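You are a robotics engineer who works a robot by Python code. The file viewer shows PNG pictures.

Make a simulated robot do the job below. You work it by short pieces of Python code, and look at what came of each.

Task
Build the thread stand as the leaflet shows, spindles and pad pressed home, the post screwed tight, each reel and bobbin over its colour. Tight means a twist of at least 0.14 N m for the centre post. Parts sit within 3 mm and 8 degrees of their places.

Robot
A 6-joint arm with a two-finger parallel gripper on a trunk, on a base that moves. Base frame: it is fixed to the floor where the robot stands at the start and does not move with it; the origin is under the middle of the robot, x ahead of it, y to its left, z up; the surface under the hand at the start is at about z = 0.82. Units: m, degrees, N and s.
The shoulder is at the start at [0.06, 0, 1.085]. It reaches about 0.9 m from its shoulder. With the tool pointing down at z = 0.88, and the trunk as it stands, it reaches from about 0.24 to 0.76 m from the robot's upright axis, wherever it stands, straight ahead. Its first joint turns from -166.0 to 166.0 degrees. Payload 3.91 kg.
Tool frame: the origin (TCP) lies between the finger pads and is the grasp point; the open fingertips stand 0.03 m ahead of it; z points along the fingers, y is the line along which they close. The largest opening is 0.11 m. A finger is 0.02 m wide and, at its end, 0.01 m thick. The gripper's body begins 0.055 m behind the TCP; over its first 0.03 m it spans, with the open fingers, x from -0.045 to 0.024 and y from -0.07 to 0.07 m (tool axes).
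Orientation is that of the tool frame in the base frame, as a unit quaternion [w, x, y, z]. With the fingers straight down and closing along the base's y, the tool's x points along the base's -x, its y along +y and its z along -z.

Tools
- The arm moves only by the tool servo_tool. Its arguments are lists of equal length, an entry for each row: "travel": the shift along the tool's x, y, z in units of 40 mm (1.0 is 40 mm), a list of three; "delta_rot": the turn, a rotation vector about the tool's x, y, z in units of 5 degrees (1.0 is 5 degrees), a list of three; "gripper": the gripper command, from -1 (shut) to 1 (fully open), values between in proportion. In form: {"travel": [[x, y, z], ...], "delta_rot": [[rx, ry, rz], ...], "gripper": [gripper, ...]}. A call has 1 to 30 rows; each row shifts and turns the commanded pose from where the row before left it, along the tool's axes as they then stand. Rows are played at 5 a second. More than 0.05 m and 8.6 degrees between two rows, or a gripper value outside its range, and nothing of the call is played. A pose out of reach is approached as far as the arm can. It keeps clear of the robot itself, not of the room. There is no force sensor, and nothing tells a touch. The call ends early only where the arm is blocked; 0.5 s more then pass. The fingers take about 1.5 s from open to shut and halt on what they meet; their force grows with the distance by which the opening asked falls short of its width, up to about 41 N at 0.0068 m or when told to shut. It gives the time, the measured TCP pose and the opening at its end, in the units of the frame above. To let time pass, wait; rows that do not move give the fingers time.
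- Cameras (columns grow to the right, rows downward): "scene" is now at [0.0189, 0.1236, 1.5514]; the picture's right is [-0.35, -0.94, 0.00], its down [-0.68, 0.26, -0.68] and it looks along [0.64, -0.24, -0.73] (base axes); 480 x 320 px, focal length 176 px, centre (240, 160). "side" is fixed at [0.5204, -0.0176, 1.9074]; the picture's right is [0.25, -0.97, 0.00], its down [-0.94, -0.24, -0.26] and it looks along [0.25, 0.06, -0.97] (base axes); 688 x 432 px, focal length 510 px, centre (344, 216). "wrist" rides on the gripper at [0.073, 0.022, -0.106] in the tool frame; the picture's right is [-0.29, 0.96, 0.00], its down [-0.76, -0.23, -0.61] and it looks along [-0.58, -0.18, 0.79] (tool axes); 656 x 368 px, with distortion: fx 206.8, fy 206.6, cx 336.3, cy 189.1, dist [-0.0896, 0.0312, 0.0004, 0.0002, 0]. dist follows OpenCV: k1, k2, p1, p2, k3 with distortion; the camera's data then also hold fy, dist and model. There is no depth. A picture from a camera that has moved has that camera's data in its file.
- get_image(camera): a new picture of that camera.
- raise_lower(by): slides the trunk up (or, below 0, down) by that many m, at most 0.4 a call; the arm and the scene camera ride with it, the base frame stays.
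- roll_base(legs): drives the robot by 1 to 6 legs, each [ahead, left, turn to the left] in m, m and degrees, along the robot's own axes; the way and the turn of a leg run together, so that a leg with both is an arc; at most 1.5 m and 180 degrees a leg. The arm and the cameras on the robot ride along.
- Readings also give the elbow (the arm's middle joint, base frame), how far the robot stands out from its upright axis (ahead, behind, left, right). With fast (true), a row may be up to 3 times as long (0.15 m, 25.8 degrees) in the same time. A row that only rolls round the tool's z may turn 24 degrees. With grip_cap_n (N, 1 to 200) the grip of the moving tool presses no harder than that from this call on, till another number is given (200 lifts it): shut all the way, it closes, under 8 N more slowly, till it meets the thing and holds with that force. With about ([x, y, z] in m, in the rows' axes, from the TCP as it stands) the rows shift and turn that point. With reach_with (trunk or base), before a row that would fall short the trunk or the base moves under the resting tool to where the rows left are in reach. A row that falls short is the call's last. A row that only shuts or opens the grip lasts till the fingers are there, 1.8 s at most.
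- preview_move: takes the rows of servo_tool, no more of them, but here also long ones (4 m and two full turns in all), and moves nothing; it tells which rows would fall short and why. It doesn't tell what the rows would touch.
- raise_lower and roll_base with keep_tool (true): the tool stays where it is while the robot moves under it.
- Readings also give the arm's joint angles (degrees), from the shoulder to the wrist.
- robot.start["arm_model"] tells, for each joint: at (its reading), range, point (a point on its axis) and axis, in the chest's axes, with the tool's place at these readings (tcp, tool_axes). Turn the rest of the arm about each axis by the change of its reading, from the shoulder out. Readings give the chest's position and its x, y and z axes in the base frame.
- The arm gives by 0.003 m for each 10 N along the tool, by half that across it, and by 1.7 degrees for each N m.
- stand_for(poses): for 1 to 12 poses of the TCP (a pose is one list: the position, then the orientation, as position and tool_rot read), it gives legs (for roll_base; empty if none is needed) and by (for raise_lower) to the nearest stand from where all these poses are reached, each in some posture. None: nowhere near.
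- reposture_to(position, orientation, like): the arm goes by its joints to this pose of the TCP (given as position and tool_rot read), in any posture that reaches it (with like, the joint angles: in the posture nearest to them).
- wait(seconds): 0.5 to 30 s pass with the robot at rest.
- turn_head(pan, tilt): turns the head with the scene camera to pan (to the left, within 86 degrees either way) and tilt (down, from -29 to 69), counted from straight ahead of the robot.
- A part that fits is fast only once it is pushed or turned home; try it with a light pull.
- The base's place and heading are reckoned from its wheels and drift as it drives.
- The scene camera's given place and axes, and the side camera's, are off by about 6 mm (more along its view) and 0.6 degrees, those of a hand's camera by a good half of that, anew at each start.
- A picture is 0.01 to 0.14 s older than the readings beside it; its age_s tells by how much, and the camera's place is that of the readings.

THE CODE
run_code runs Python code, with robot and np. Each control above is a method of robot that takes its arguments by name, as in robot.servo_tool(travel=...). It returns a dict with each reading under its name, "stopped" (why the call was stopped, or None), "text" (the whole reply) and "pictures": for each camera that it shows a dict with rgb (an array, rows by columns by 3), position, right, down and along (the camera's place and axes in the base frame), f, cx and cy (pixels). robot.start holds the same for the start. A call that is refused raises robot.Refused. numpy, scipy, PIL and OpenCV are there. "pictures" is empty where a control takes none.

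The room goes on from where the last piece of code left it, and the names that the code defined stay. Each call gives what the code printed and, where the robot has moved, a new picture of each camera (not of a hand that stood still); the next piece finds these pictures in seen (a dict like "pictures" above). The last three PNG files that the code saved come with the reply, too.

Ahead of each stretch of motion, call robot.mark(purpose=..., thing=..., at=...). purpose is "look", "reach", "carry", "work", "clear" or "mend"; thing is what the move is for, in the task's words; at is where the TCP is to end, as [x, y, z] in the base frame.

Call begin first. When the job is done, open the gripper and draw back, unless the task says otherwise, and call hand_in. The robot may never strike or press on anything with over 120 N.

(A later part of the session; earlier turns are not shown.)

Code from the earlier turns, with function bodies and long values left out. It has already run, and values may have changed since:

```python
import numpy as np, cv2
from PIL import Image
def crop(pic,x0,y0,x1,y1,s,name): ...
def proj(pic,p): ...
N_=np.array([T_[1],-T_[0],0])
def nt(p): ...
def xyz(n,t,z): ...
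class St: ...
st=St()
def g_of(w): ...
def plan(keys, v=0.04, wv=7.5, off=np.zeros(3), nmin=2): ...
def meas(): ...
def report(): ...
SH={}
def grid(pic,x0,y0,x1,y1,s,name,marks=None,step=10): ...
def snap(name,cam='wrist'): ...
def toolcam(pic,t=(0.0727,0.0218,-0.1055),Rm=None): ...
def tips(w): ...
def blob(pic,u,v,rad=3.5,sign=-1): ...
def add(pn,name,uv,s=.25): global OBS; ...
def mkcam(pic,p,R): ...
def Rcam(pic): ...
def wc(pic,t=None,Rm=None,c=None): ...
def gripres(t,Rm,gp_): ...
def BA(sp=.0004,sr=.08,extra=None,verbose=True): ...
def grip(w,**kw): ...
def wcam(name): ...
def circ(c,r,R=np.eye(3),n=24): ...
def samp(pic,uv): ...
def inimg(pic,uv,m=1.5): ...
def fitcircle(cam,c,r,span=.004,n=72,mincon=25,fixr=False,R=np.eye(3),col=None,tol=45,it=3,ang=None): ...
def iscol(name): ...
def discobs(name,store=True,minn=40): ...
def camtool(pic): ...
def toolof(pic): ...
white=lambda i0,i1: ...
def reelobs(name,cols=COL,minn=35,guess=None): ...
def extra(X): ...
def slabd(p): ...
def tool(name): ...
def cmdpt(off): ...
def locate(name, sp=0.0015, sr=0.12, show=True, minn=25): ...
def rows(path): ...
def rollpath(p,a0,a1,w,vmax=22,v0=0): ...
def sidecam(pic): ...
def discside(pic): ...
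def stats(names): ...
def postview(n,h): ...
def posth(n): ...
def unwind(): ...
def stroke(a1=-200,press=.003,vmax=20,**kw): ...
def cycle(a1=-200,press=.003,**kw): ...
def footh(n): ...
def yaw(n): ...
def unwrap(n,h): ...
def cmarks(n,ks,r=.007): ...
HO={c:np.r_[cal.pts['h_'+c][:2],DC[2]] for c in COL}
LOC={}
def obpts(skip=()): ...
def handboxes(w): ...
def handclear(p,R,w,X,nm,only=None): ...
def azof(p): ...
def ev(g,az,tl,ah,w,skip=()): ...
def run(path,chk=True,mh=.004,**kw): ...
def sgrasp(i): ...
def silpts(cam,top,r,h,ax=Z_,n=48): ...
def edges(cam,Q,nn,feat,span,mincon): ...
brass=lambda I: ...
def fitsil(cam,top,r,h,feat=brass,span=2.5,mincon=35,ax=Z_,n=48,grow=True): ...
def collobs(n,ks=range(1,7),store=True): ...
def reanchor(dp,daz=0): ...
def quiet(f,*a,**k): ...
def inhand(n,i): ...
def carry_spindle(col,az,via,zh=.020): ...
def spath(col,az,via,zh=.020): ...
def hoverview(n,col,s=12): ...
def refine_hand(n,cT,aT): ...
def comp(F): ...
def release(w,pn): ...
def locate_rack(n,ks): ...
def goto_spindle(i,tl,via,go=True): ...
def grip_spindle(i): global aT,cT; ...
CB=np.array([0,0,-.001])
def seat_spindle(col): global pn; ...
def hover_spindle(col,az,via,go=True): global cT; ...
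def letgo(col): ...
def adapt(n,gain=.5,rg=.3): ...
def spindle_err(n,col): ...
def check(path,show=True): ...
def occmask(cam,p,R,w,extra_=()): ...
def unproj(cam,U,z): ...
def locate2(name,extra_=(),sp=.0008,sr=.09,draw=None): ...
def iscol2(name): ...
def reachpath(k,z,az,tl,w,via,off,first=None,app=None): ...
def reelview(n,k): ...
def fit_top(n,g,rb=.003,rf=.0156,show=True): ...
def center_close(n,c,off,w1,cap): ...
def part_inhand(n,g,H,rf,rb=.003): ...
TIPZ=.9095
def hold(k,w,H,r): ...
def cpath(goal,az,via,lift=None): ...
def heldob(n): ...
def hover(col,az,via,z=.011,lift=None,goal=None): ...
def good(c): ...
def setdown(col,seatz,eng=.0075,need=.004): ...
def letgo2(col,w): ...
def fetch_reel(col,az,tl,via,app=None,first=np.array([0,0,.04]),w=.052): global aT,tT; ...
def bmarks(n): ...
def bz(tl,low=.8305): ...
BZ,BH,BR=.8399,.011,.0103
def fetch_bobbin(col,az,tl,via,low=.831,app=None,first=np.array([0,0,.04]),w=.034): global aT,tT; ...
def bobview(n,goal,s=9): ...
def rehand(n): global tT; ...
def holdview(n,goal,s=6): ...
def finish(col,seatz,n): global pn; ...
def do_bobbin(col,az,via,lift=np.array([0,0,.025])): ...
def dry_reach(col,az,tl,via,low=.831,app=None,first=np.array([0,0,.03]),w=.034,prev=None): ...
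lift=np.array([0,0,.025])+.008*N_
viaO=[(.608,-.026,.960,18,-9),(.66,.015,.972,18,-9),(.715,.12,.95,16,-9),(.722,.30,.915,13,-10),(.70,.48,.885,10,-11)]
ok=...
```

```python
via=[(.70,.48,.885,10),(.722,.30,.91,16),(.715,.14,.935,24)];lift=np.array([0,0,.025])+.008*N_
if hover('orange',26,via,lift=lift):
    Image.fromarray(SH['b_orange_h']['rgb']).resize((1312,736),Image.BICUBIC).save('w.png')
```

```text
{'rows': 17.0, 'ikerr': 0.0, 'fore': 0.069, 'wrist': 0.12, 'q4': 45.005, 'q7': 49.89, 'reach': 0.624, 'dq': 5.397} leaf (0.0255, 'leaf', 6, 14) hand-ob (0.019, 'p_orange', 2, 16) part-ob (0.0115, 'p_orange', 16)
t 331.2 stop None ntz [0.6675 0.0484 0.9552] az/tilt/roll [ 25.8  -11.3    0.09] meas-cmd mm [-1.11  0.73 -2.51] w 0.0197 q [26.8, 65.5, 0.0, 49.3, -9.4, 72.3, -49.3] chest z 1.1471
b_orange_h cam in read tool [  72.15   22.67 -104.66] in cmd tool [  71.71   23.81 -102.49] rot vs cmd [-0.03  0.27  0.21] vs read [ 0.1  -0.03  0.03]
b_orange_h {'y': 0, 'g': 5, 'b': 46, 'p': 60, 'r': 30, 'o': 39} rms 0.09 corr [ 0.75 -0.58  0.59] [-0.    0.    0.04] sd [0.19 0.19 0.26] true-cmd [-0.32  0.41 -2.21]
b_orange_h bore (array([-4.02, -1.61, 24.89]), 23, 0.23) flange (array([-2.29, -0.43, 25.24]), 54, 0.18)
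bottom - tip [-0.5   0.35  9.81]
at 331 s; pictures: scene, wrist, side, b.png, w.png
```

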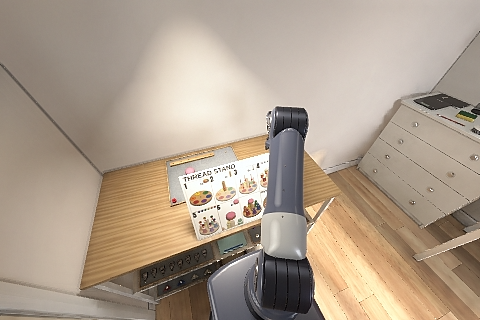

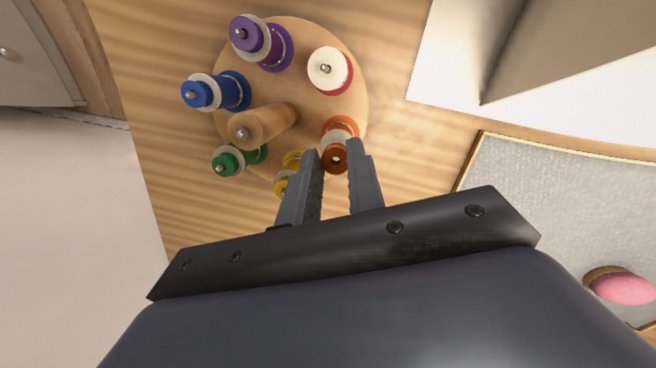

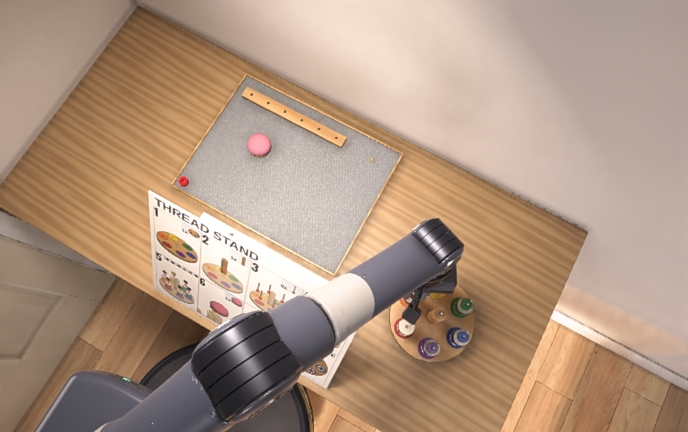

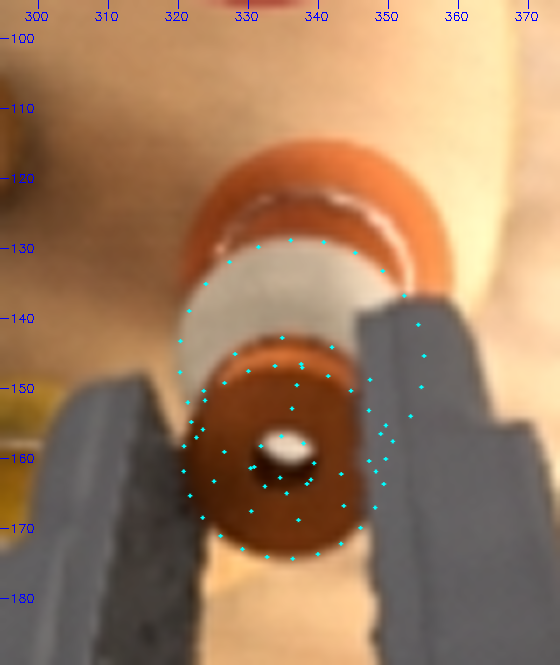

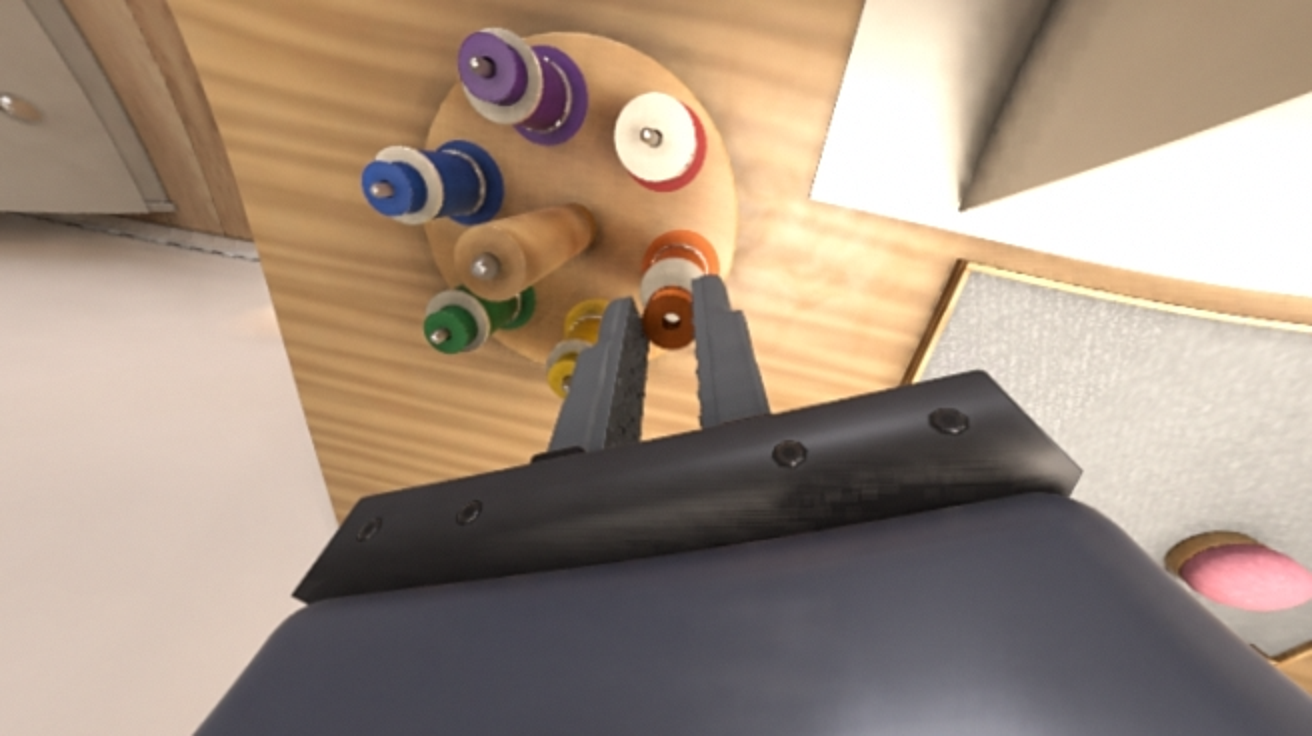

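```python
print(setdown('orange',.8908,eng=.006,need=.003))
```

```text
t 332.7 stop None ntz [0.668  0.0475 0.9409] az/tilt/roll [ 25.8  -11.18   0.08] meas-cmd mm [-0.83 -0.07 -0.09] w 0.0197 q [26.9, 67.0, 0.0, 49.2, -9.4, 70.9, -49.2] chest z 1.1472
b_orange_e cam in read tool [  72.4    23.85 -105.22] in cmd tool [  72.75   24.12 -105.27] rot vs cmd [0.02 0.1  0.21] vs read [ 0.12 -0.09  0.07]
b_orange_e {'y': 0, 'g': 10, 'b': 48, 'p': 62, 'r': 31, 'o': 46} rms 0.08 corr [ 0.18 -1.02 -0.83] [0.01 0.02 0.08] sd [0.17 0.16 0.25] true-cmd [-0.79 -0.51 -0.99]
bottom - tip [-0.62 -0.63 -5.7 ]
t 333.8 stop None ntz [0.6684 0.0477 0.9279] az/tilt/roll [ 25.91 -11.3    0.1 ] meas-cmd mm [-0.78 -0.19 -0.09] w 0.0197 q [26.8, 68.3, 0.0, 49.0, -9.5, 69.8, -48.9] chest z 1.1471
b_orange_s cam in read tool [  72.31   22.95 -104.32] in cmd tool [  72.51   22.95 -104.5 ] rot vs cmd [-0.06  0.29  0.01] vs read [ 0.04 -0.01 -0.01]
b_orange_s {'y': 0, 'g': 19, 'b': 47, 'p': 61, 'r': 36, 'o': 43} rms 0.09 corr [ 0.36 -0.78 -0.31] [ 0.02  0.02 -0.07] sd [0.15 0.15 0.24] true-cmd [-0.52 -0.62 -0.8 ]
bottom - tip [ -0.16  -0.42 -18.51]
bottom above seat mm 0.19
True
at 334 s; pictures: scene, wrist, side, c.png
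```

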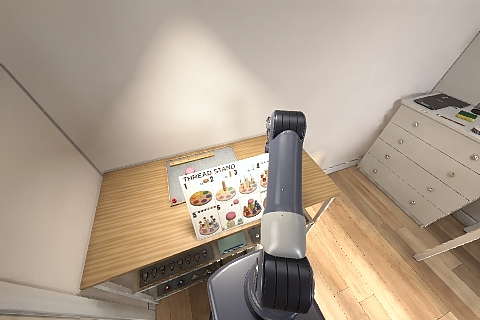

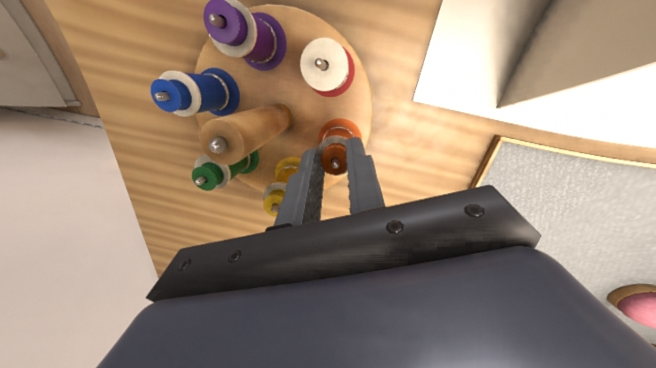

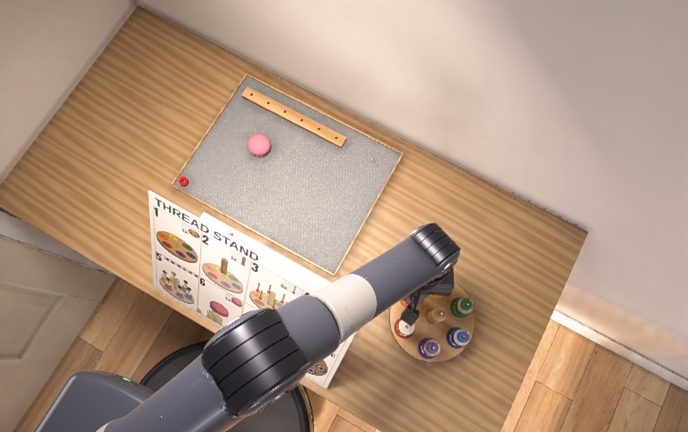

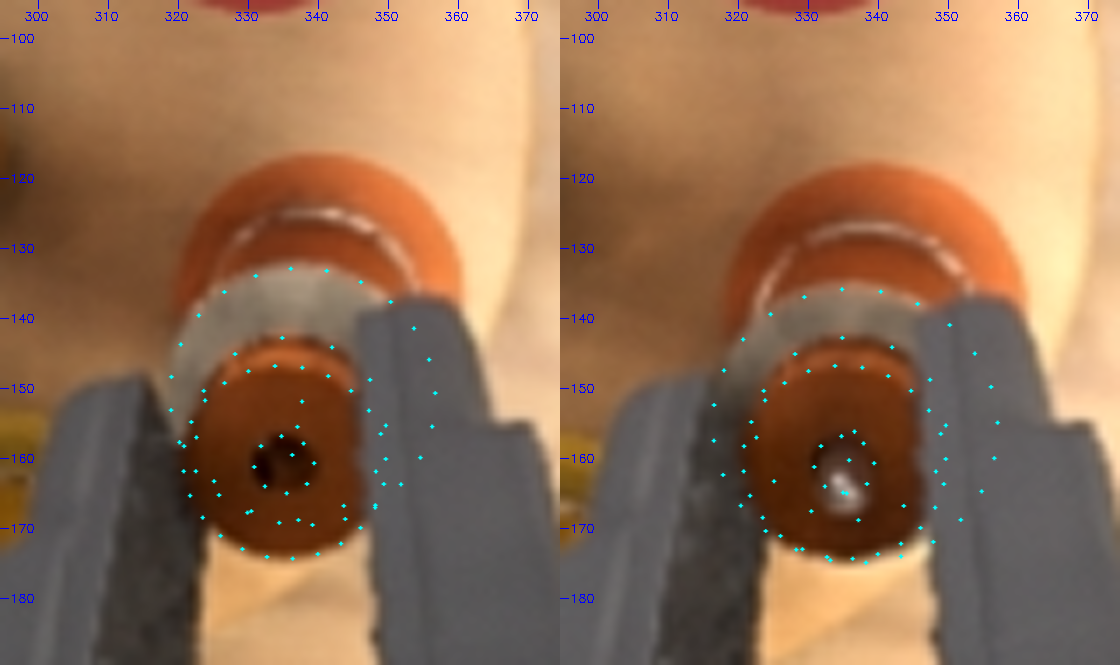

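```python
for n in ('b_orange_a','b_orange_b'):
    b,f=fit_top(n,LOC['b_red'],.00305,BR,show=False)
    print(n,[np.round(nt(x['c'])*1000,1) for x in (b,f) if x],np.round(nt(LOC['b_red'])*1000,1))
cam=wcam('b_orange_b');rim=[xyz(.640,t,.833) for t in np.linspace(.56,.6195,7)]+[xyz(n_,.6195,.833) for n_ in np.linspace(.64,.69,6)]
grid(cam,390,95,480,190,8,'a.png',proj(cam,np.vstack([circ(b['c'],BR),rim])))
viaR=[(.70,.11,.935,24,-10),(.725,.30,.915,14,-8),(.712,.50,.895,4,-4)]
dry_reach('red',0,0,viaR,low=.8355,app=np.array([0,0,.032]),prev='orange')
for az,tl in ((0,0),(0,-4),(15,0),(30,0),(45,0),(90,0)): print(ev(np.r_[LOC['b_red'][:2],.8343],az,tl,.03,.034,('b_red',)))
for az in (30,60,80,95): print('place',ev(np.r_[HO['red'][:2],.896],az,0,.03,.034,('p_red','on_r_red')))
```

```text
b_orange_a [array([657.6, 602.3, 839.9]), array([657.7, 602.4, 839.9])] [657.8 602.  839.9]
b_orange_b [array([657.5, 601.3, 839.9]), array([657.8, 601.6, 839.9])] [657.8 602.  839.9]
{'rows': 19.0, 'ikerr': 0.0, 'fore': 0.066, 'wrist': 0.11, 'q4': 47.001, 'q7': 49.472, 'reach': 0.618, 'dq': 5.519} leaf (0.0261, 'leaf', 6, 2) hand-ob (0.0096, 'on_r_orange', 2, 0) part-ob (9,)
{'rows': 19.0, 'ikerr': 0.0, 'fore': 0.066, 'wrist': 0.11, 'q4': 47.001, 'q7': 49.472, 'reach': 0.618, 'dq': 5.519} leaf (0.0261, 'leaf', 6, 2) hand-ob (0.0076, 'on_b_orange', 0, 0) part-ob (9,)
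[664.  45. 906.] 26 -11.0
[665.  46. 930.] 26 -11.0
[684.  78. 934.] 25 -10.5
[701. 114. 935.] 24 -10.0
[711. 152. 933.] 22 -9.5
[718. 191. 929.] 20 -9.1
[722. 230. 924.] 18 -8.8
[724. 269. 919.] 16 -8.4
[725. 308. 914.] 14 -7.9
[725. 348. 911.] 11 -7.3
[725. 387. 907.] 9 -6.6
[723. 427. 904.] 7 -5.8
[719. 466. 899.] 6 -4.9
[711. 504. 894.] 4 -3.9
[695. 540. 890.] 2 -2.6
[676. 574. 885.] 1 -1.2
[658. 602. 870.] 0 0.0
[658. 602. 846.] 0 0.0
[658. 602. 838.] 0 0.0
('az    0 tl   0 e 0.0 q4  62 q5    0 q7   27 reach 0.569 fore 0.064 wrist 0.111 leaf 0.089', (0.1092, 'pad', 4))
('az    0 tl  -4 e 0.0 q4  58 q5    2 q7   25 reach 0.583 fore 0.065 wrist 0.124 leaf 0.091', (0.1028, 'pad', 4))
('az   15 tl   0 e 0.0 q4  62 q5    0 q7   12 reach 0.569 fore 0.064 wrist 0.111 leaf 0.071', (0.1012, 'pad', 4))
('az   30 tl   0 e 0.0 q4  62 q5    0 q7   -3 reach 0.569 fore 0.064 wrist 0.111 leaf 0.063', (0.1017, 'pad', 4))
('az   45 tl   0 e 0.0 q4  62 q5    0 q7  -18 reach 0.569 fore 0.064 wrist 0.111 leaf 0.055', (0.1087, 'pad', 4))
('az   90 tl   0 e 0.0 q4  62 q5    0 q7  -63 reach 0.569 fore 0.064 wrist 0.111 leaf 0.074', (0.1116, 'pad', 4))
place ('az   30 tl   0 e 0.0 q4  68 q5    0 q7  -65 reach 0.549 fore 0.090 wrist 0.083 leaf 0.028', (0.0163, 'post', 1))
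place ('az   60 tl   0 e 0.0 q4  68 q5    0 q7  -95 reach 0.549 fore 0.090 wrist 0.083 leaf 0.019', (0.0164, 'post', 1))
place ('az   80 tl   0 e 0.0 q4  68 q5    0 q7 -115 reach 0.549 fore 0.090 wrist 0.083 leaf 0.020', (0.0179, 'on_r_orange', 0))
place ('az   95 tl   0 e 0.0 q4  68 q5    0 q7 -130 reach 0.549 fore 0.090 wrist 0.083 leaf 0.041', (0.0171, 'on_r_orange', 0))
at 334 s; pictures: a.png
```

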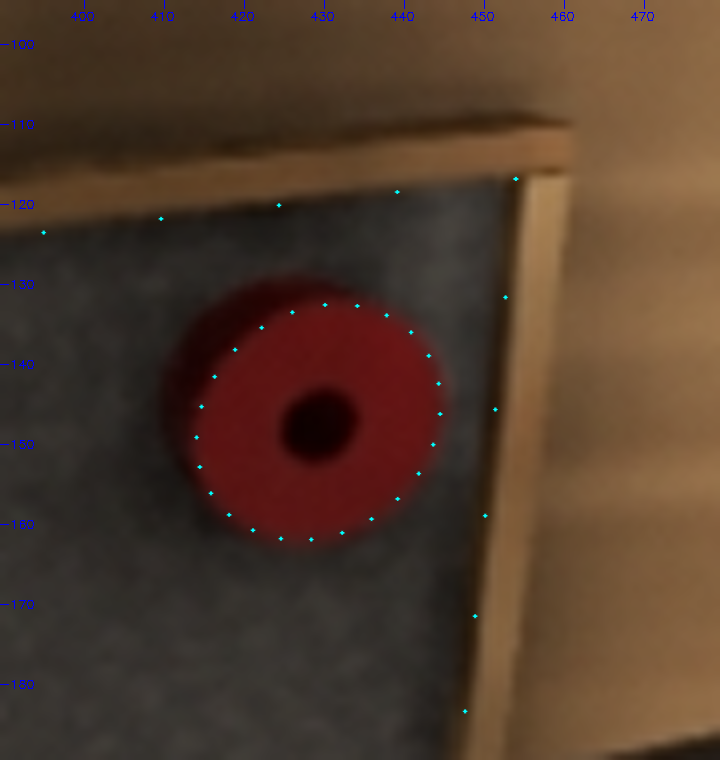

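```python
letgo2('orange',.034)
k='b_red';st.skip=(k,);off=np.array([0,0,.03])
path=reachpath(k,.8373,0,0,.034,[(.705,.11,.937,24,-10),(.727,.30,.915,14,-8),(.712,.50,.895,4,-4)],off,first=np.array([0,0,.03]),app=np.array([0,0,.032]));c=check(path)
assert good({**c,'hc':9}) and c['hc']>.004
robot.mark(purpose="reach",thing="red bobbin",at=(path[-1][0]-[0,0,.003]).tolist());run(path,chk=False)
n=k+'_a';snap(n)['contact']=True;b,f=fit_top(n,LOC[k],.00305,BR)
p,R=tool(n);print('tip',np.round(nt(p+R@off)*1000,2),'true-cmd',np.round(nt(p-st.p)*1000,2),'CB',nt(CB)*1000)
bv=lambda n,c:grid(SH[n],295,110,375,190,8,None,proj(wcam(n),np.vstack([circ(c,BR),circ(c,.00305,n=8),circ(c-[0,0,BH],BR,n=12)])))
Image.fromarray(bv(n,b['c'])).save('a.png')
```

```text
t 334.4 stop None ntz [0.6686 0.0479 0.9281] az/tilt/roll [ 25.91 -11.3    0.1 ] meas-cmd mm [-0.61 -0.04  0.11] w 0.0338 q [26.8, 68.3, 0.0, 48.9, -9.5, 69.9, -48.8] chest z 1.1472
{'rows': 19.0, 'ikerr': 0.0, 'fore': 0.066, 'wrist': 0.11, 'q4': 45.267, 'q7': 49.494, 'reach': 0.623, 'dq': 5.543} leaf (0.0286, 'leaf', 6, 2) hand-ob (0.0076, 'on_b_orange', 0, 0) part-ob (9,)
t 338.7 stop None ntz [0.656  0.6034 0.8676] az/tilt/roll [ 0.13 -0.11 -0.01] meas-cmd mm [-1.83  1.37 -0.7 ] w 0.0338 q [-27.5, 67.6, 0.0, 62.7, 0.1, 49.8, 27.2] chest z 1.1474
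b_red_a cam in read tool [  71.32   19.98 -104.96] in cmd tool [  72.99   21.22 -104.4 ] rot vs cmd [-0.01  0.22 -0.08] vs read [-0.02  0.11  0.05]
b_red_a bore (array([-0.76, -0.58, 27.47]), 40, 0.07) flange (array([-0.9 , -0.58, 27.47]), 60, 0.1)
tip [656.27 602.76 837.37] true-cmd [-1.44  0.76 -0.93] CB [ 0.  0. -1.]
at 339 s; pictures: scene, wrist, side, a.png
```

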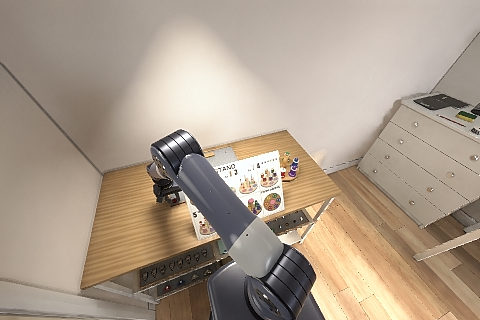

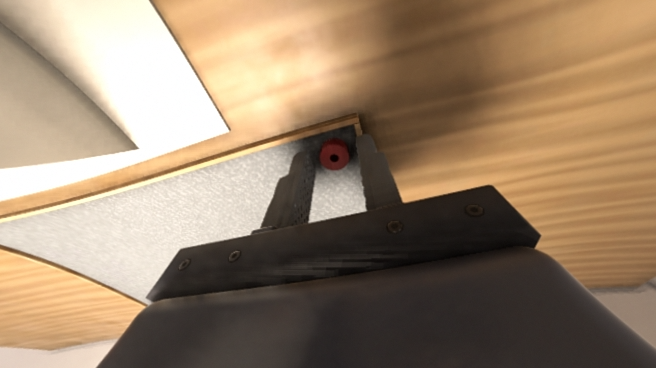

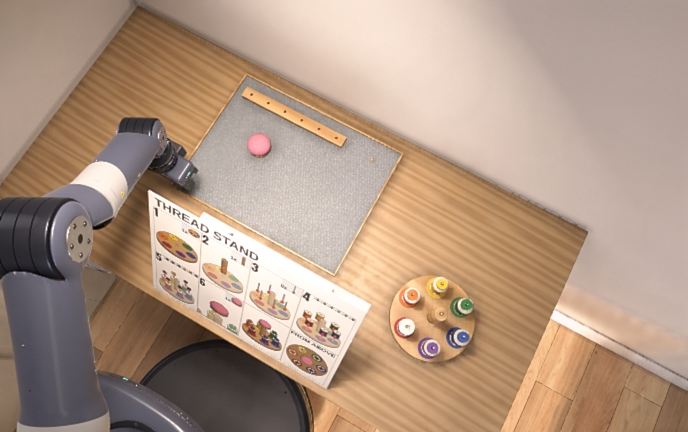

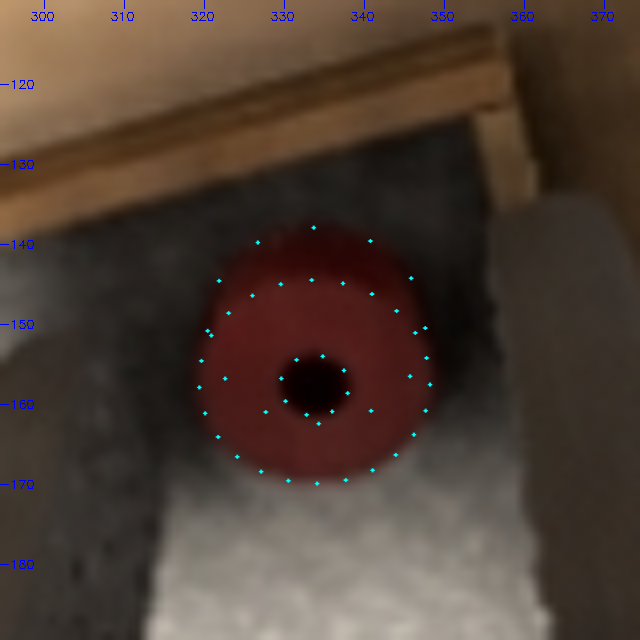

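```python
e=np.r_[b['c'][:2],.8343]-(p+R@off);print(np.round(nt(e)*1000,2))
tg=st.p+e*[.85,.85,1]
run([(tg,st.az,st.tilt,.03),(tg,st.az,st.tilt,.029),(tg,st.az,st.tilt,0)],chk=False,grip_cap_n=15)
n=k+'_b';snap(n)['contact']=True;tT,aT=part_inhand(n,b['c'],BH,BR,.00305);p,R=tool(n);print('in hand',np.round(tT*1000,2),np.round(aT,3),'tip z %.1f'%((p+R@[0,0,.03])[2]*1000))
Image.fromarray(bv(n,p+R@tT)).save('a.png')
hold(k,.02,BH,.0108)
goal=np.r_[HO['red'][:2],TIPZ+.011];lift=np.array([0,0,.025])
for via,az in [([(.72,.50,.885,4),(.755,.29,.91,22),(.735,.10,.935,64),(.66,.035,.94,88)],95),
               ([(.72,.50,.885,4),(.752,.29,.915,12),(.745,.12,.945,22),(.685,.035,.965,28),(.635,.025,.955,28)],28),
               ([(.72,.50,.885,4),(.752,.29,.915,12),(.745,.12,.945,16),(.685,.035,.965,20),(.635,.025,.955,20)],20),
               ([(.72,.50,.885,0),(.752,.29,.915,0),(.745,.12,.945,0),(.685,.035,.965,0),(.635,.025,.955,0)],0)]:
    c=check(cpath(goal,az,via,lift));print(good(c))
```

```text
[ 0.76 -0.58 -3.07]
t 341.6 stop None ntz [0.6587 0.6007 0.8638] az/tilt/roll [ 0.02 -0.03  0.23] meas-cmd mm [ 0.28 -0.84 -1.43] w 0.02 q [-27.2, 67.9, 0.0, 62.8, 0.2, 49.1, 26.9] chest z 1.1473
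b_red_b cam in read tool [  72.73   23.   -105.37] in cmd tool [  72.4    21.71 -104.07] rot vs cmd [-0.04 -0.01  0.02] vs read [ 0.19 -0.04  0.04]
b_red_b bore (array([-0.02, -0.06, 23.9 ]), 40, 0.11) flange (array([ 0.02, -0.14, 23.9 ]), 53, 0.16)
in hand [-0.   -0.04 23.9 ] [ 0.     0.002 -1.   ] tip z 833.8
{'rows': 22.0, 'ikerr': 0.0, 'fore': 0.069, 'wrist': 0.083, 'q4': 43.643, 'q7': 130.202, 'reach': 0.628, 'dq': 11.384} leaf (0.0201, 'leaf', 5, 18) hand-ob (0.0182, 'p_red', 0, 21) part-ob (0.0115, 'p_red', 21)
True
{'rows': 22.0, 'ikerr': 0.0, 'fore': 0.069, 'wrist': 0.083, 'q4': 42.19, 'q7': 63.192, 'reach': 0.632, 'dq': 8.798} leaf (0.0073, 'leaf', 5, 20) hand-ob (0.0183, 'p_red', 0, 21) part-ob (0.0115, 'p_red', 21)
False
{'rows': 22.0, 'ikerr': 0.0, 'fore': 0.069, 'wrist': 0.083, 'q4': 42.187, 'q7': 55.192, 'reach': 0.632, 'dq': 8.799} leaf (0.0079, 'leaf', 5, 20) hand-ob (0.0182, 'p_red', 0, 21) part-ob (0.0115, 'p_red', 21)
False
{'rows': 22.0, 'ikerr': 0.0, 'fore': 0.069, 'wrist': 0.083, 'q4': 42.178, 'q7': 35.19, 'reach': 0.632, 'dq': 8.8} leaf (0.0025, 'leaf', 5, 20) hand-ob (0.0183, 'p_red', 0, 21) part-ob (0.0115, 'p_red', 21)
False
at 342 s; pictures: scene, wrist, side, a.png
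```

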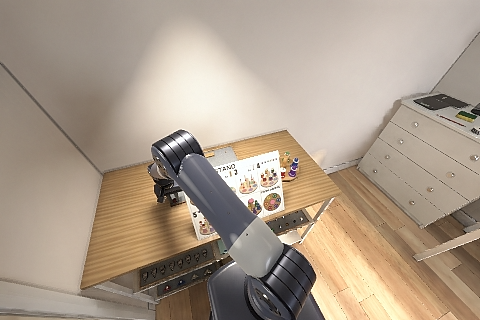

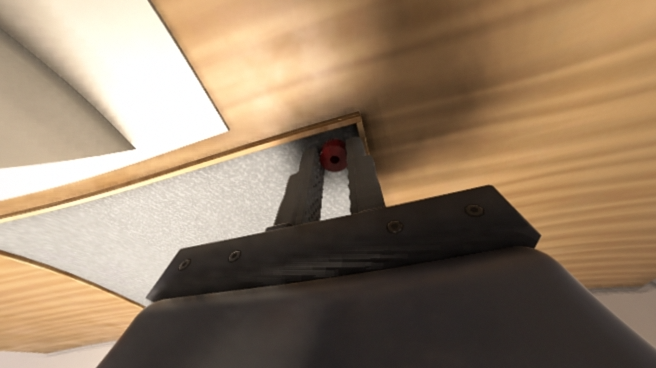

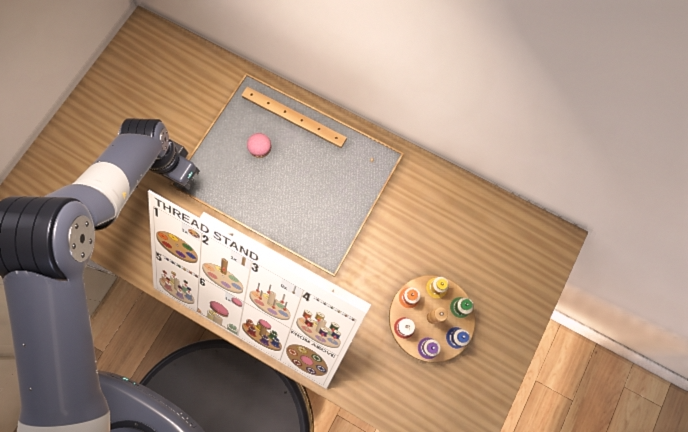

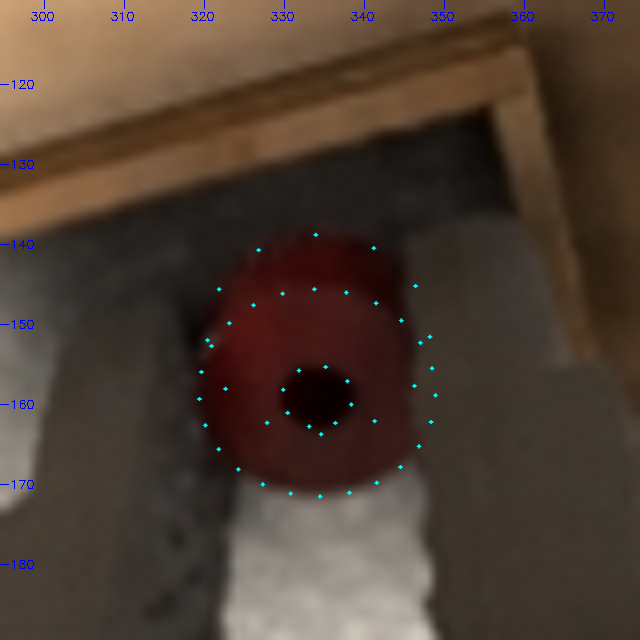

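```python
best=None
for via in [[(.72,.50,.885,4),(.755,.29,.91,26),(.735,.10,.935,72),(.66,.033,.94,94)],
            [(.72,.50,.885,4),(.755,.29,.91,28),(.735,.10,.935,76),(.665,.03,.94,95)],
            [(.72,.50,.885,4),(.755,.29,.91,22),(.735,.10,.935,64),(.66,.035,.94,88)]]:
    c=check(cpath(goal,95,via,lift))
    if good(c) and (best is None or c['hand']>best[0]): best=(c['hand'],via)
print(best)
print(do_bobbin('red',95,best[1],lift=lift))
```

```text
{'rows': 23.0, 'ikerr': 0.0, 'fore': 0.069, 'wrist': 0.083, 'q4': 43.688, 'q7': 130.202, 'reach': 0.628, 'dq': 10.91} leaf (0.0254, 'leaf', 5, 19) hand-ob (0.0182, 'p_red', 0, 22) part-ob (0.0115, 'p_red', 22)
{'rows': 23.0, 'ikerr': 0.0, 'fore': 0.069, 'wrist': 0.083, 'q4': 43.682, 'q7': 130.202, 'reach': 0.628, 'dq': 10.981} leaf (0.0298, 'leaf', 5, 19) hand-ob (0.0182, 'p_red', 0, 22) part-ob (0.0115, 'p_red', 22)
{'rows': 22.0, 'ikerr': 0.0, 'fore': 0.069, 'wrist': 0.083, 'q4': 43.643, 'q7': 130.202, 'reach': 0.628, 'dq': 11.384} leaf (0.0201, 'leaf', 5, 18) hand-ob (0.0182, 'p_red', 0, 21) part-ob (0.0115, 'p_red', 21)
(0.0298, [(0.72, 0.5, 0.885, 4), (0.755, 0.29, 0.91, 28), (0.735, 0.1, 0.935, 76), (0.665, 0.03, 0.94, 95)])
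{'rows': 23.0, 'ikerr': 0.0, 'fore': 0.069, 'wrist': 0.083, 'q4': 43.682, 'q7': 130.202, 'reach': 0.628, 'dq': 10.981} leaf (0.0298, 'leaf', 5, 19) hand-ob (0.0182, 'p_red', 0, 22) part-ob (0.0115, 'p_red', 22)
t 347.2 stop None ntz [0.606  0.028  0.9553] az/tilt/roll [94.89 -0.26  0.22] meas-cmd mm [-1.3   0.65 -1.1 ] w 0.02 q [34.9, 56.2, 0.0, 67.8, -0.3, 55.9, -129.6] chest z 1.1472
b_red_h cam in read tool [  73.49   21.05 -105.08] in cmd tool [  72.21   22.02 -104.4 ] rot vs cmd [-0.23  0.12  0.24] vs read [-0.01 -0.14  0.13]
b_red_h {'y': 8, 'g': 67, 'b': 42, 'p': 0, 'r': 51, 'o': 52} rms 0.11 corr [ 0.38 -0.95  1.07] [-0.04  0.02  0.11] sd [0.19 0.21 0.23] true-cmd [-0.61 -0.46 -0.11]
b_red_h bore (array([ 0.08,  0.03, 23.9 ]), 40, 0.1) flange (array([-0.23, -0.17, 23.9 ]), 38, 0.21)
bottom - tip [-0.74 -0.62 11.89]
in hand now [-0.02 -0.04 23.73]
t 348.7 stop None ntz [0.6084 0.0281 0.939 ] az/tilt/roll [94.89 -0.26  0.22] meas-cmd mm [ 0.73  0.46 -0.02] w 0.02 q [34.9, 58.1, 0.0, 67.7, -0.3, 54.1, -129.6] chest z 1.1471
b_red_e cam in read tool [  73.06   22.74 -103.98] in cmd tool [  72.15   21.69 -104.38] rot vs cmd [-0.15  0.13  0.2 ] vs read [ 0.07 -0.14  0.11]
b_red_e {'y': 8, 'g': 67, 'b': 40, 'p': 0, 'r': 56, 'o': 46} rms 0.11 corr [-0.71 -1.01 -0.12] [-0.02  0.05  0.1 ] sd [0.19 0.17 0.2 ] true-cmd [-0.2  -0.62 -0.58]
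bottom - tip [-0.01 -0.47 -5.79]
t 350.2 stop None ntz [0.6076 0.0275 0.9255] az/tilt/roll [94.89 -0.35  0.3 ] meas-cmd mm [-0.05 -0.39 -0.61] w 0.02 q [34.8, 59.5, 0.0, 67.5, -0.4, 52.9, -129.5] chest z 1.1472
b_red_s cam in read tool [  72.22   22.95 -105.24] in cmd tool [  71.92   22.6  -105.19] rot vs cmd [-0.1   0.16  0.21] vs read [ 0.19 -0.19  0.12]
b_red_s {'y': 3, 'g': 68, 'b': 39, 'p': 0, 'r': 58, 'o': 42} rms 0.10 corr [ 0.31 -0.41  0.56] [-0.01  0.03  0.07] sd [0.15 0.15 0.19] true-cmd [ 0.02 -0.56 -0.04]
bottom - tip [  0.23  -0.21 -18.16]
bottom above seat mm 0.54
True
at 350 s; pictures: scene, wrist, side, b.png, c.png
```

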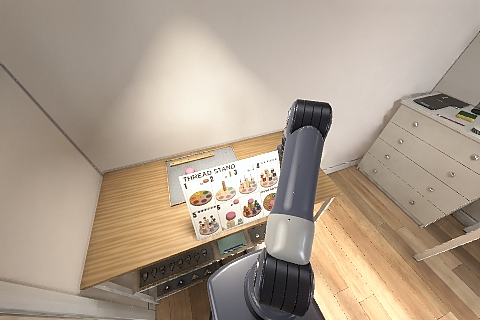

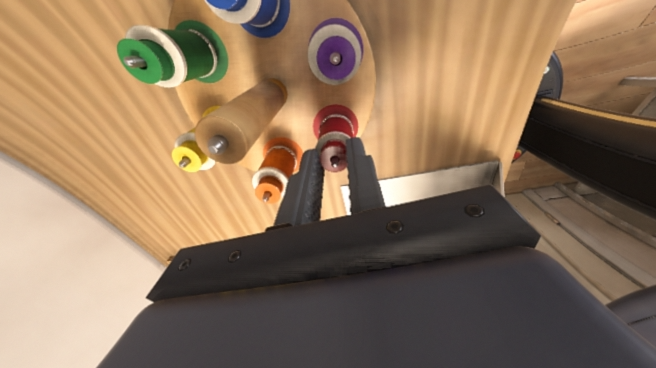

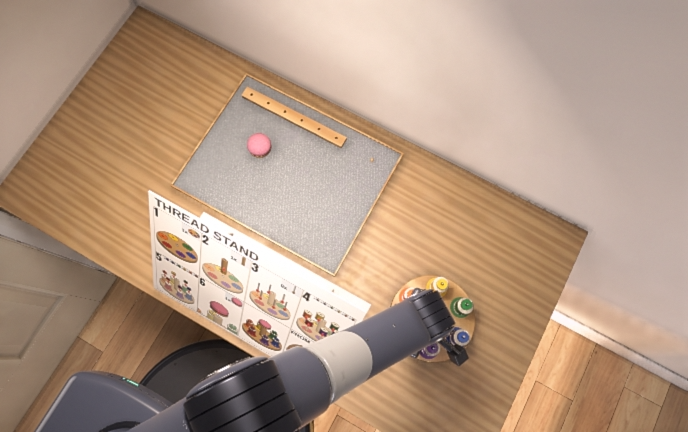

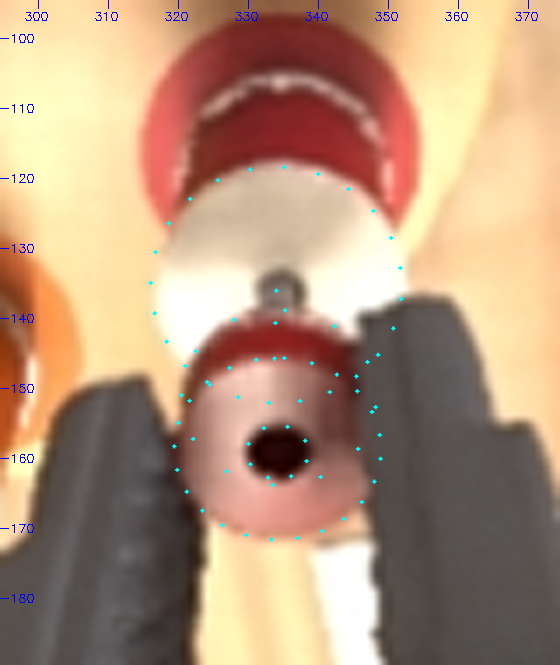

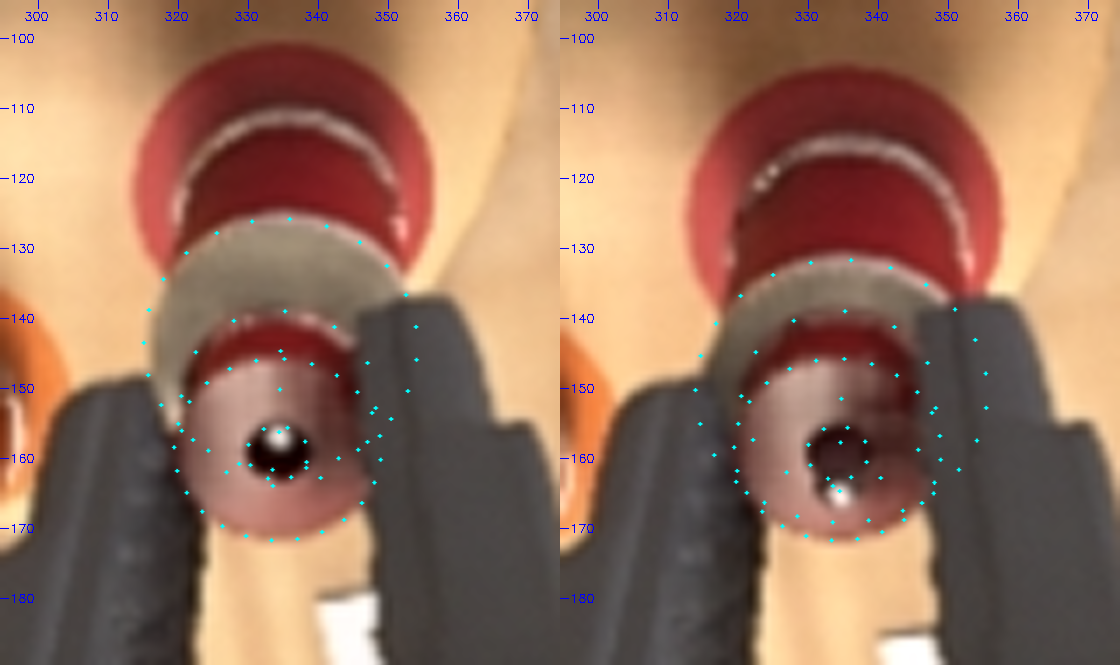

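```python
pc=LOC['pad'].copy();pc[2]=.845
cand=[]
for n in SH:
    pic=SH[n]
    if 'dist' not in pic: continue
    cam=wcam(n);d=pc-cam['position']
    if d@cam['along']<.03: continue
    uv=proj(cam,np.vstack([circ(pc-[0,0,.016],.027),circ(pc+[0,0,.012],.022)]))
    if not inimg(cam,uv).all(): continue
    p,R=tool(n);m=occmask(cam,p,R,pic['w'],());ui=np.round(uv).astype(int)
    fr=m[ui[:,1],ui[:,0]].mean()
    cand.append((np.linalg.norm(d),n,fr,np.degrees(np.arcsin(-d[2]/np.linalg.norm(d))),np.degrees(np.arctan2(*(nt(d)[[1,0]])))))
cand.sort()
for c in cand: print('%.3f %s occ %.2f elev %.0f az %.0f'%c)
tiles=[]
for c in [c for c in cand if c[2]<.3][:12]:
    n=c[1];cam=wcam(n);u=proj(cam,pc);h=int(np.clip(.045*207/c[0]*1.5,25,80))
    im=cv2.copyMakeBorder(np.asarray(cam['rgb']),100,100,100,100,cv2.BORDER_CONSTANT)
    t=cv2.resize(im[int(u[1])+100-h:int(u[1])+100+h,int(u[0])+100-h:int(u[0])+100+h],(360,360),interpolation=cv2.INTER_CUBIC).copy();cv2.putText(t,n,(5,18),0,.6,(0,0,255),2);tiles.append(t)
while len(tiles)%4: tiles.append(tiles[0]*0)
Image.fromarray(np.vstack([np.hstack(tiles[i:i+4]) for i in range(0,len(tiles),4)])).save('a.png')
```

```text
Traceback (most recent call last):
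  File "code96", line 6, in <module>
    cam=wcam(n);d=pc-cam['position']
  File "code14", line 9, in wcam
    def wcam(name): return wc(SH[name],c=cal.cor.get(name))
                           ~~^^^^^^^^^^^^^^^^^^^^^^^^^^^^^^
  File "code13", line 42, in wc
    p,R=toolof(pic)
        ~~~~~~^^^^^
  File "code17", line 8, in toolof
    if not pic.get('contact'): ps.append(pic['cp']+CB);Rs.append(pic['cR']);w.append(1.5);wr.append(.3)
                                         ~~~^^^^^^
KeyError: 'cp'
at 350 s; pictures: none, as the robot has not moved
```

```python
cand=[]
for n in SH:
    pic=SH[n]
    if 'dist' not in pic or 'cp' not in pic: continue
    cam=wcam(n);d=pc-cam['position']
    if d@cam['along']<.03: continue
    uv=proj(cam,np.vstack([circ(pc-[0,0,.016],.027),circ(pc+[0,0,.012],.022)]))
    if not inimg(cam,uv).all(): continue
    p,R=tool(n);m=occmask(cam,p,R,pic['w'],());ui=np.round(uv).astype(int)
    fr=m[ui[:,1],ui[:,0]].mean()
    cand.append((np.linalg.norm(d),n,fr,np.degrees(np.arcsin(-d[2]/np.linalg.norm(d))),np.degrees(np.arctan2(*(nt(d)[[1,0]])))))
cand.sort()
for c in cand:
    if c[2]<.6: print('%.3f %s occ %.2f elev %.0f az %.0f'%c)
tiles=[]
for c in [c for c in cand if c[2]<.3][:12]:
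    n=c[1];cam=wcam(n);u=proj(cam,pc);h=int(np.clip(.045*207/c[0]*1.5,25,80))
    im=cv2.copyMakeBorder(np.asarray(cam['rgb']),100,100,100,100,cv2.BORDER_CONSTANT)
    t=cv2.resize(im[int(u[1])+100-h:int(u[1])+100+h,int(u[0])+100-h:int(u[0])+100+h],(360,360),interpolation=cv2.INTER_CUBIC).copy();cv2.putText(t,n,(5,18),0,.6,(0,0,255),2);tiles.append(t)
while len(tiles)%4: tiles.append(tiles[0]*0)
Image.fromarray(np.vstack([np.hstack(tiles[i:i+4]) for i in range(0,len(tiles),4)])).save('a.png')
```

```text
0.139 b_yellow_b occ 0.00 elev 46 az -28
0.142 b_yellow_a occ 0.00 elev 47 az -29
0.176 r_yellow_a occ 0.31 elev 54 az 46
0.176 r_yellow_b occ 0.00 elev 54 az 48
0.648 purple3 occ 0.00 elev 11 az 58
0.648 purple4 occ 0.00 elev 11 az 58
0.650 purple2 occ 0.00 elev 11 az 58
0.651 purple1 occ 0.00 elev 12 az 58
at 350 s; pictures: a.png
```

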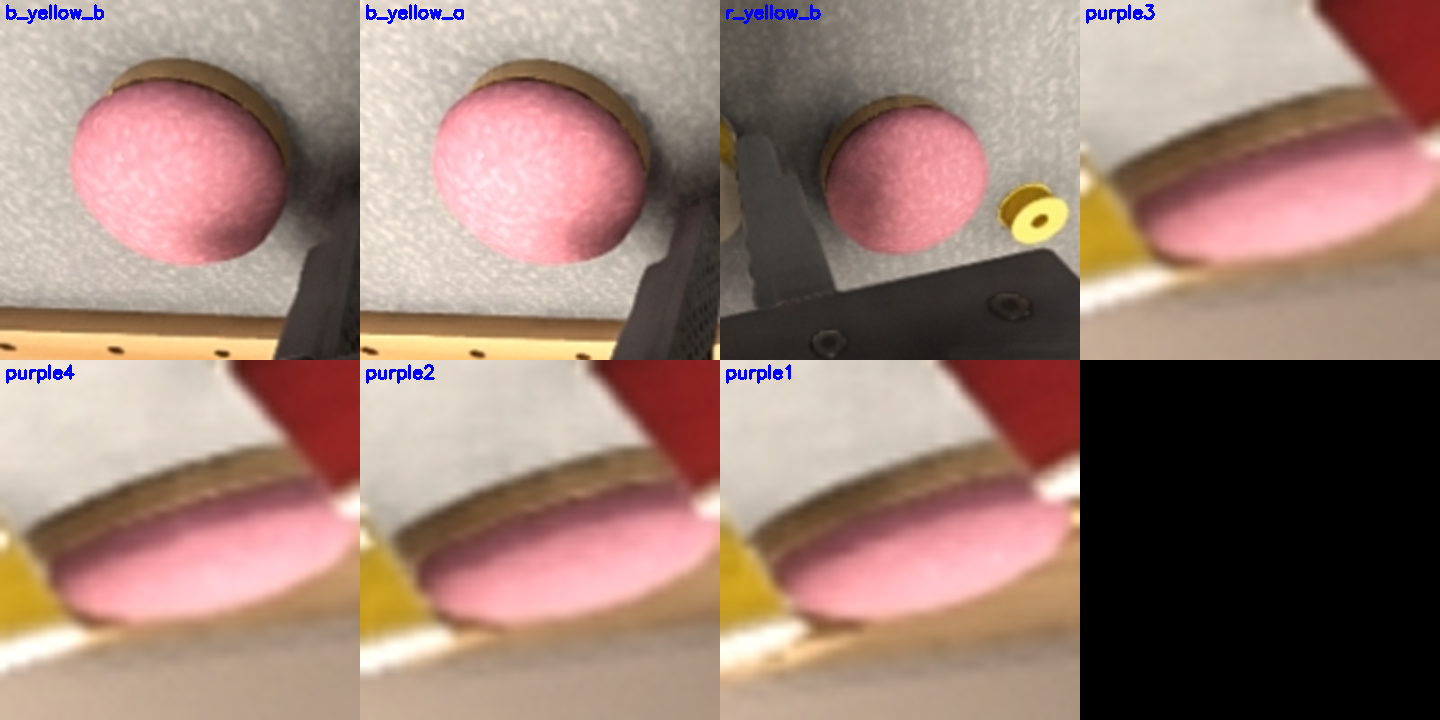

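```python
def ellsil(cam,c,a,b,n=72,R=np.eye(3)):
    S=R@np.diag([a,a,b]);o=np.linalg.solve(S,cam['position']-c);d=np.linalg.norm(o);u=o/d
    e1=np.cross(u,[0,0,1.]);e1/=np.linalg.norm(e1);e2=np.cross(u,e1);t=np.linspace(0,2*np.pi,n,endpoint=False)
    Q=u/d+np.sqrt(1-1/d**2)*(np.cos(t)[:,None]*e1+np.sin(t)[:,None]*e2)
    return c+Q@S.T
def pinkness(I): return (I[...,0]-I[...,1])/(I.sum(-1)/3+15)+ (I[...,2]-I[...,1])/(I.sum(-1)/3+15)
def pinkcontour(n,box=None):
    cam=wcam(n) if isinstance(n,str) else n;I=np.asarray(cam['rgb'],float);u=proj(cam,pc)
    P=cv2.GaussianBlur(pinkness(I),(0,0),.6);return P,u
tiles=[]
for n in ['b_yellow_b','r_yellow_b','purple1','b_purple_b']:
    cam=wcam(n);u=proj(cam,pc);x0=int(np.clip(u[0]-60,0,656-120));y0=int(np.clip(u[1]-50,0,368-100))
    tiles.append(grid(cam,x0,y0,x0+120,y0+100,6,None,proj(cam,np.vstack([circ(np.r_[pc[:2],.8287],.024),ellsil(cam,np.r_[pc[:2],.845],.024,.011,36)]))))
Image.fromarray(np.vstack([np.hstack(tiles[:2]),np.hstack(tiles[2:])])).save('a.png')
s=robot.get_image(camera='side')['pictures']['side'];crop(s,140,180,380,400,5,'side.png')
```

```text
at 350 s; pictures: a.png, side.png
```

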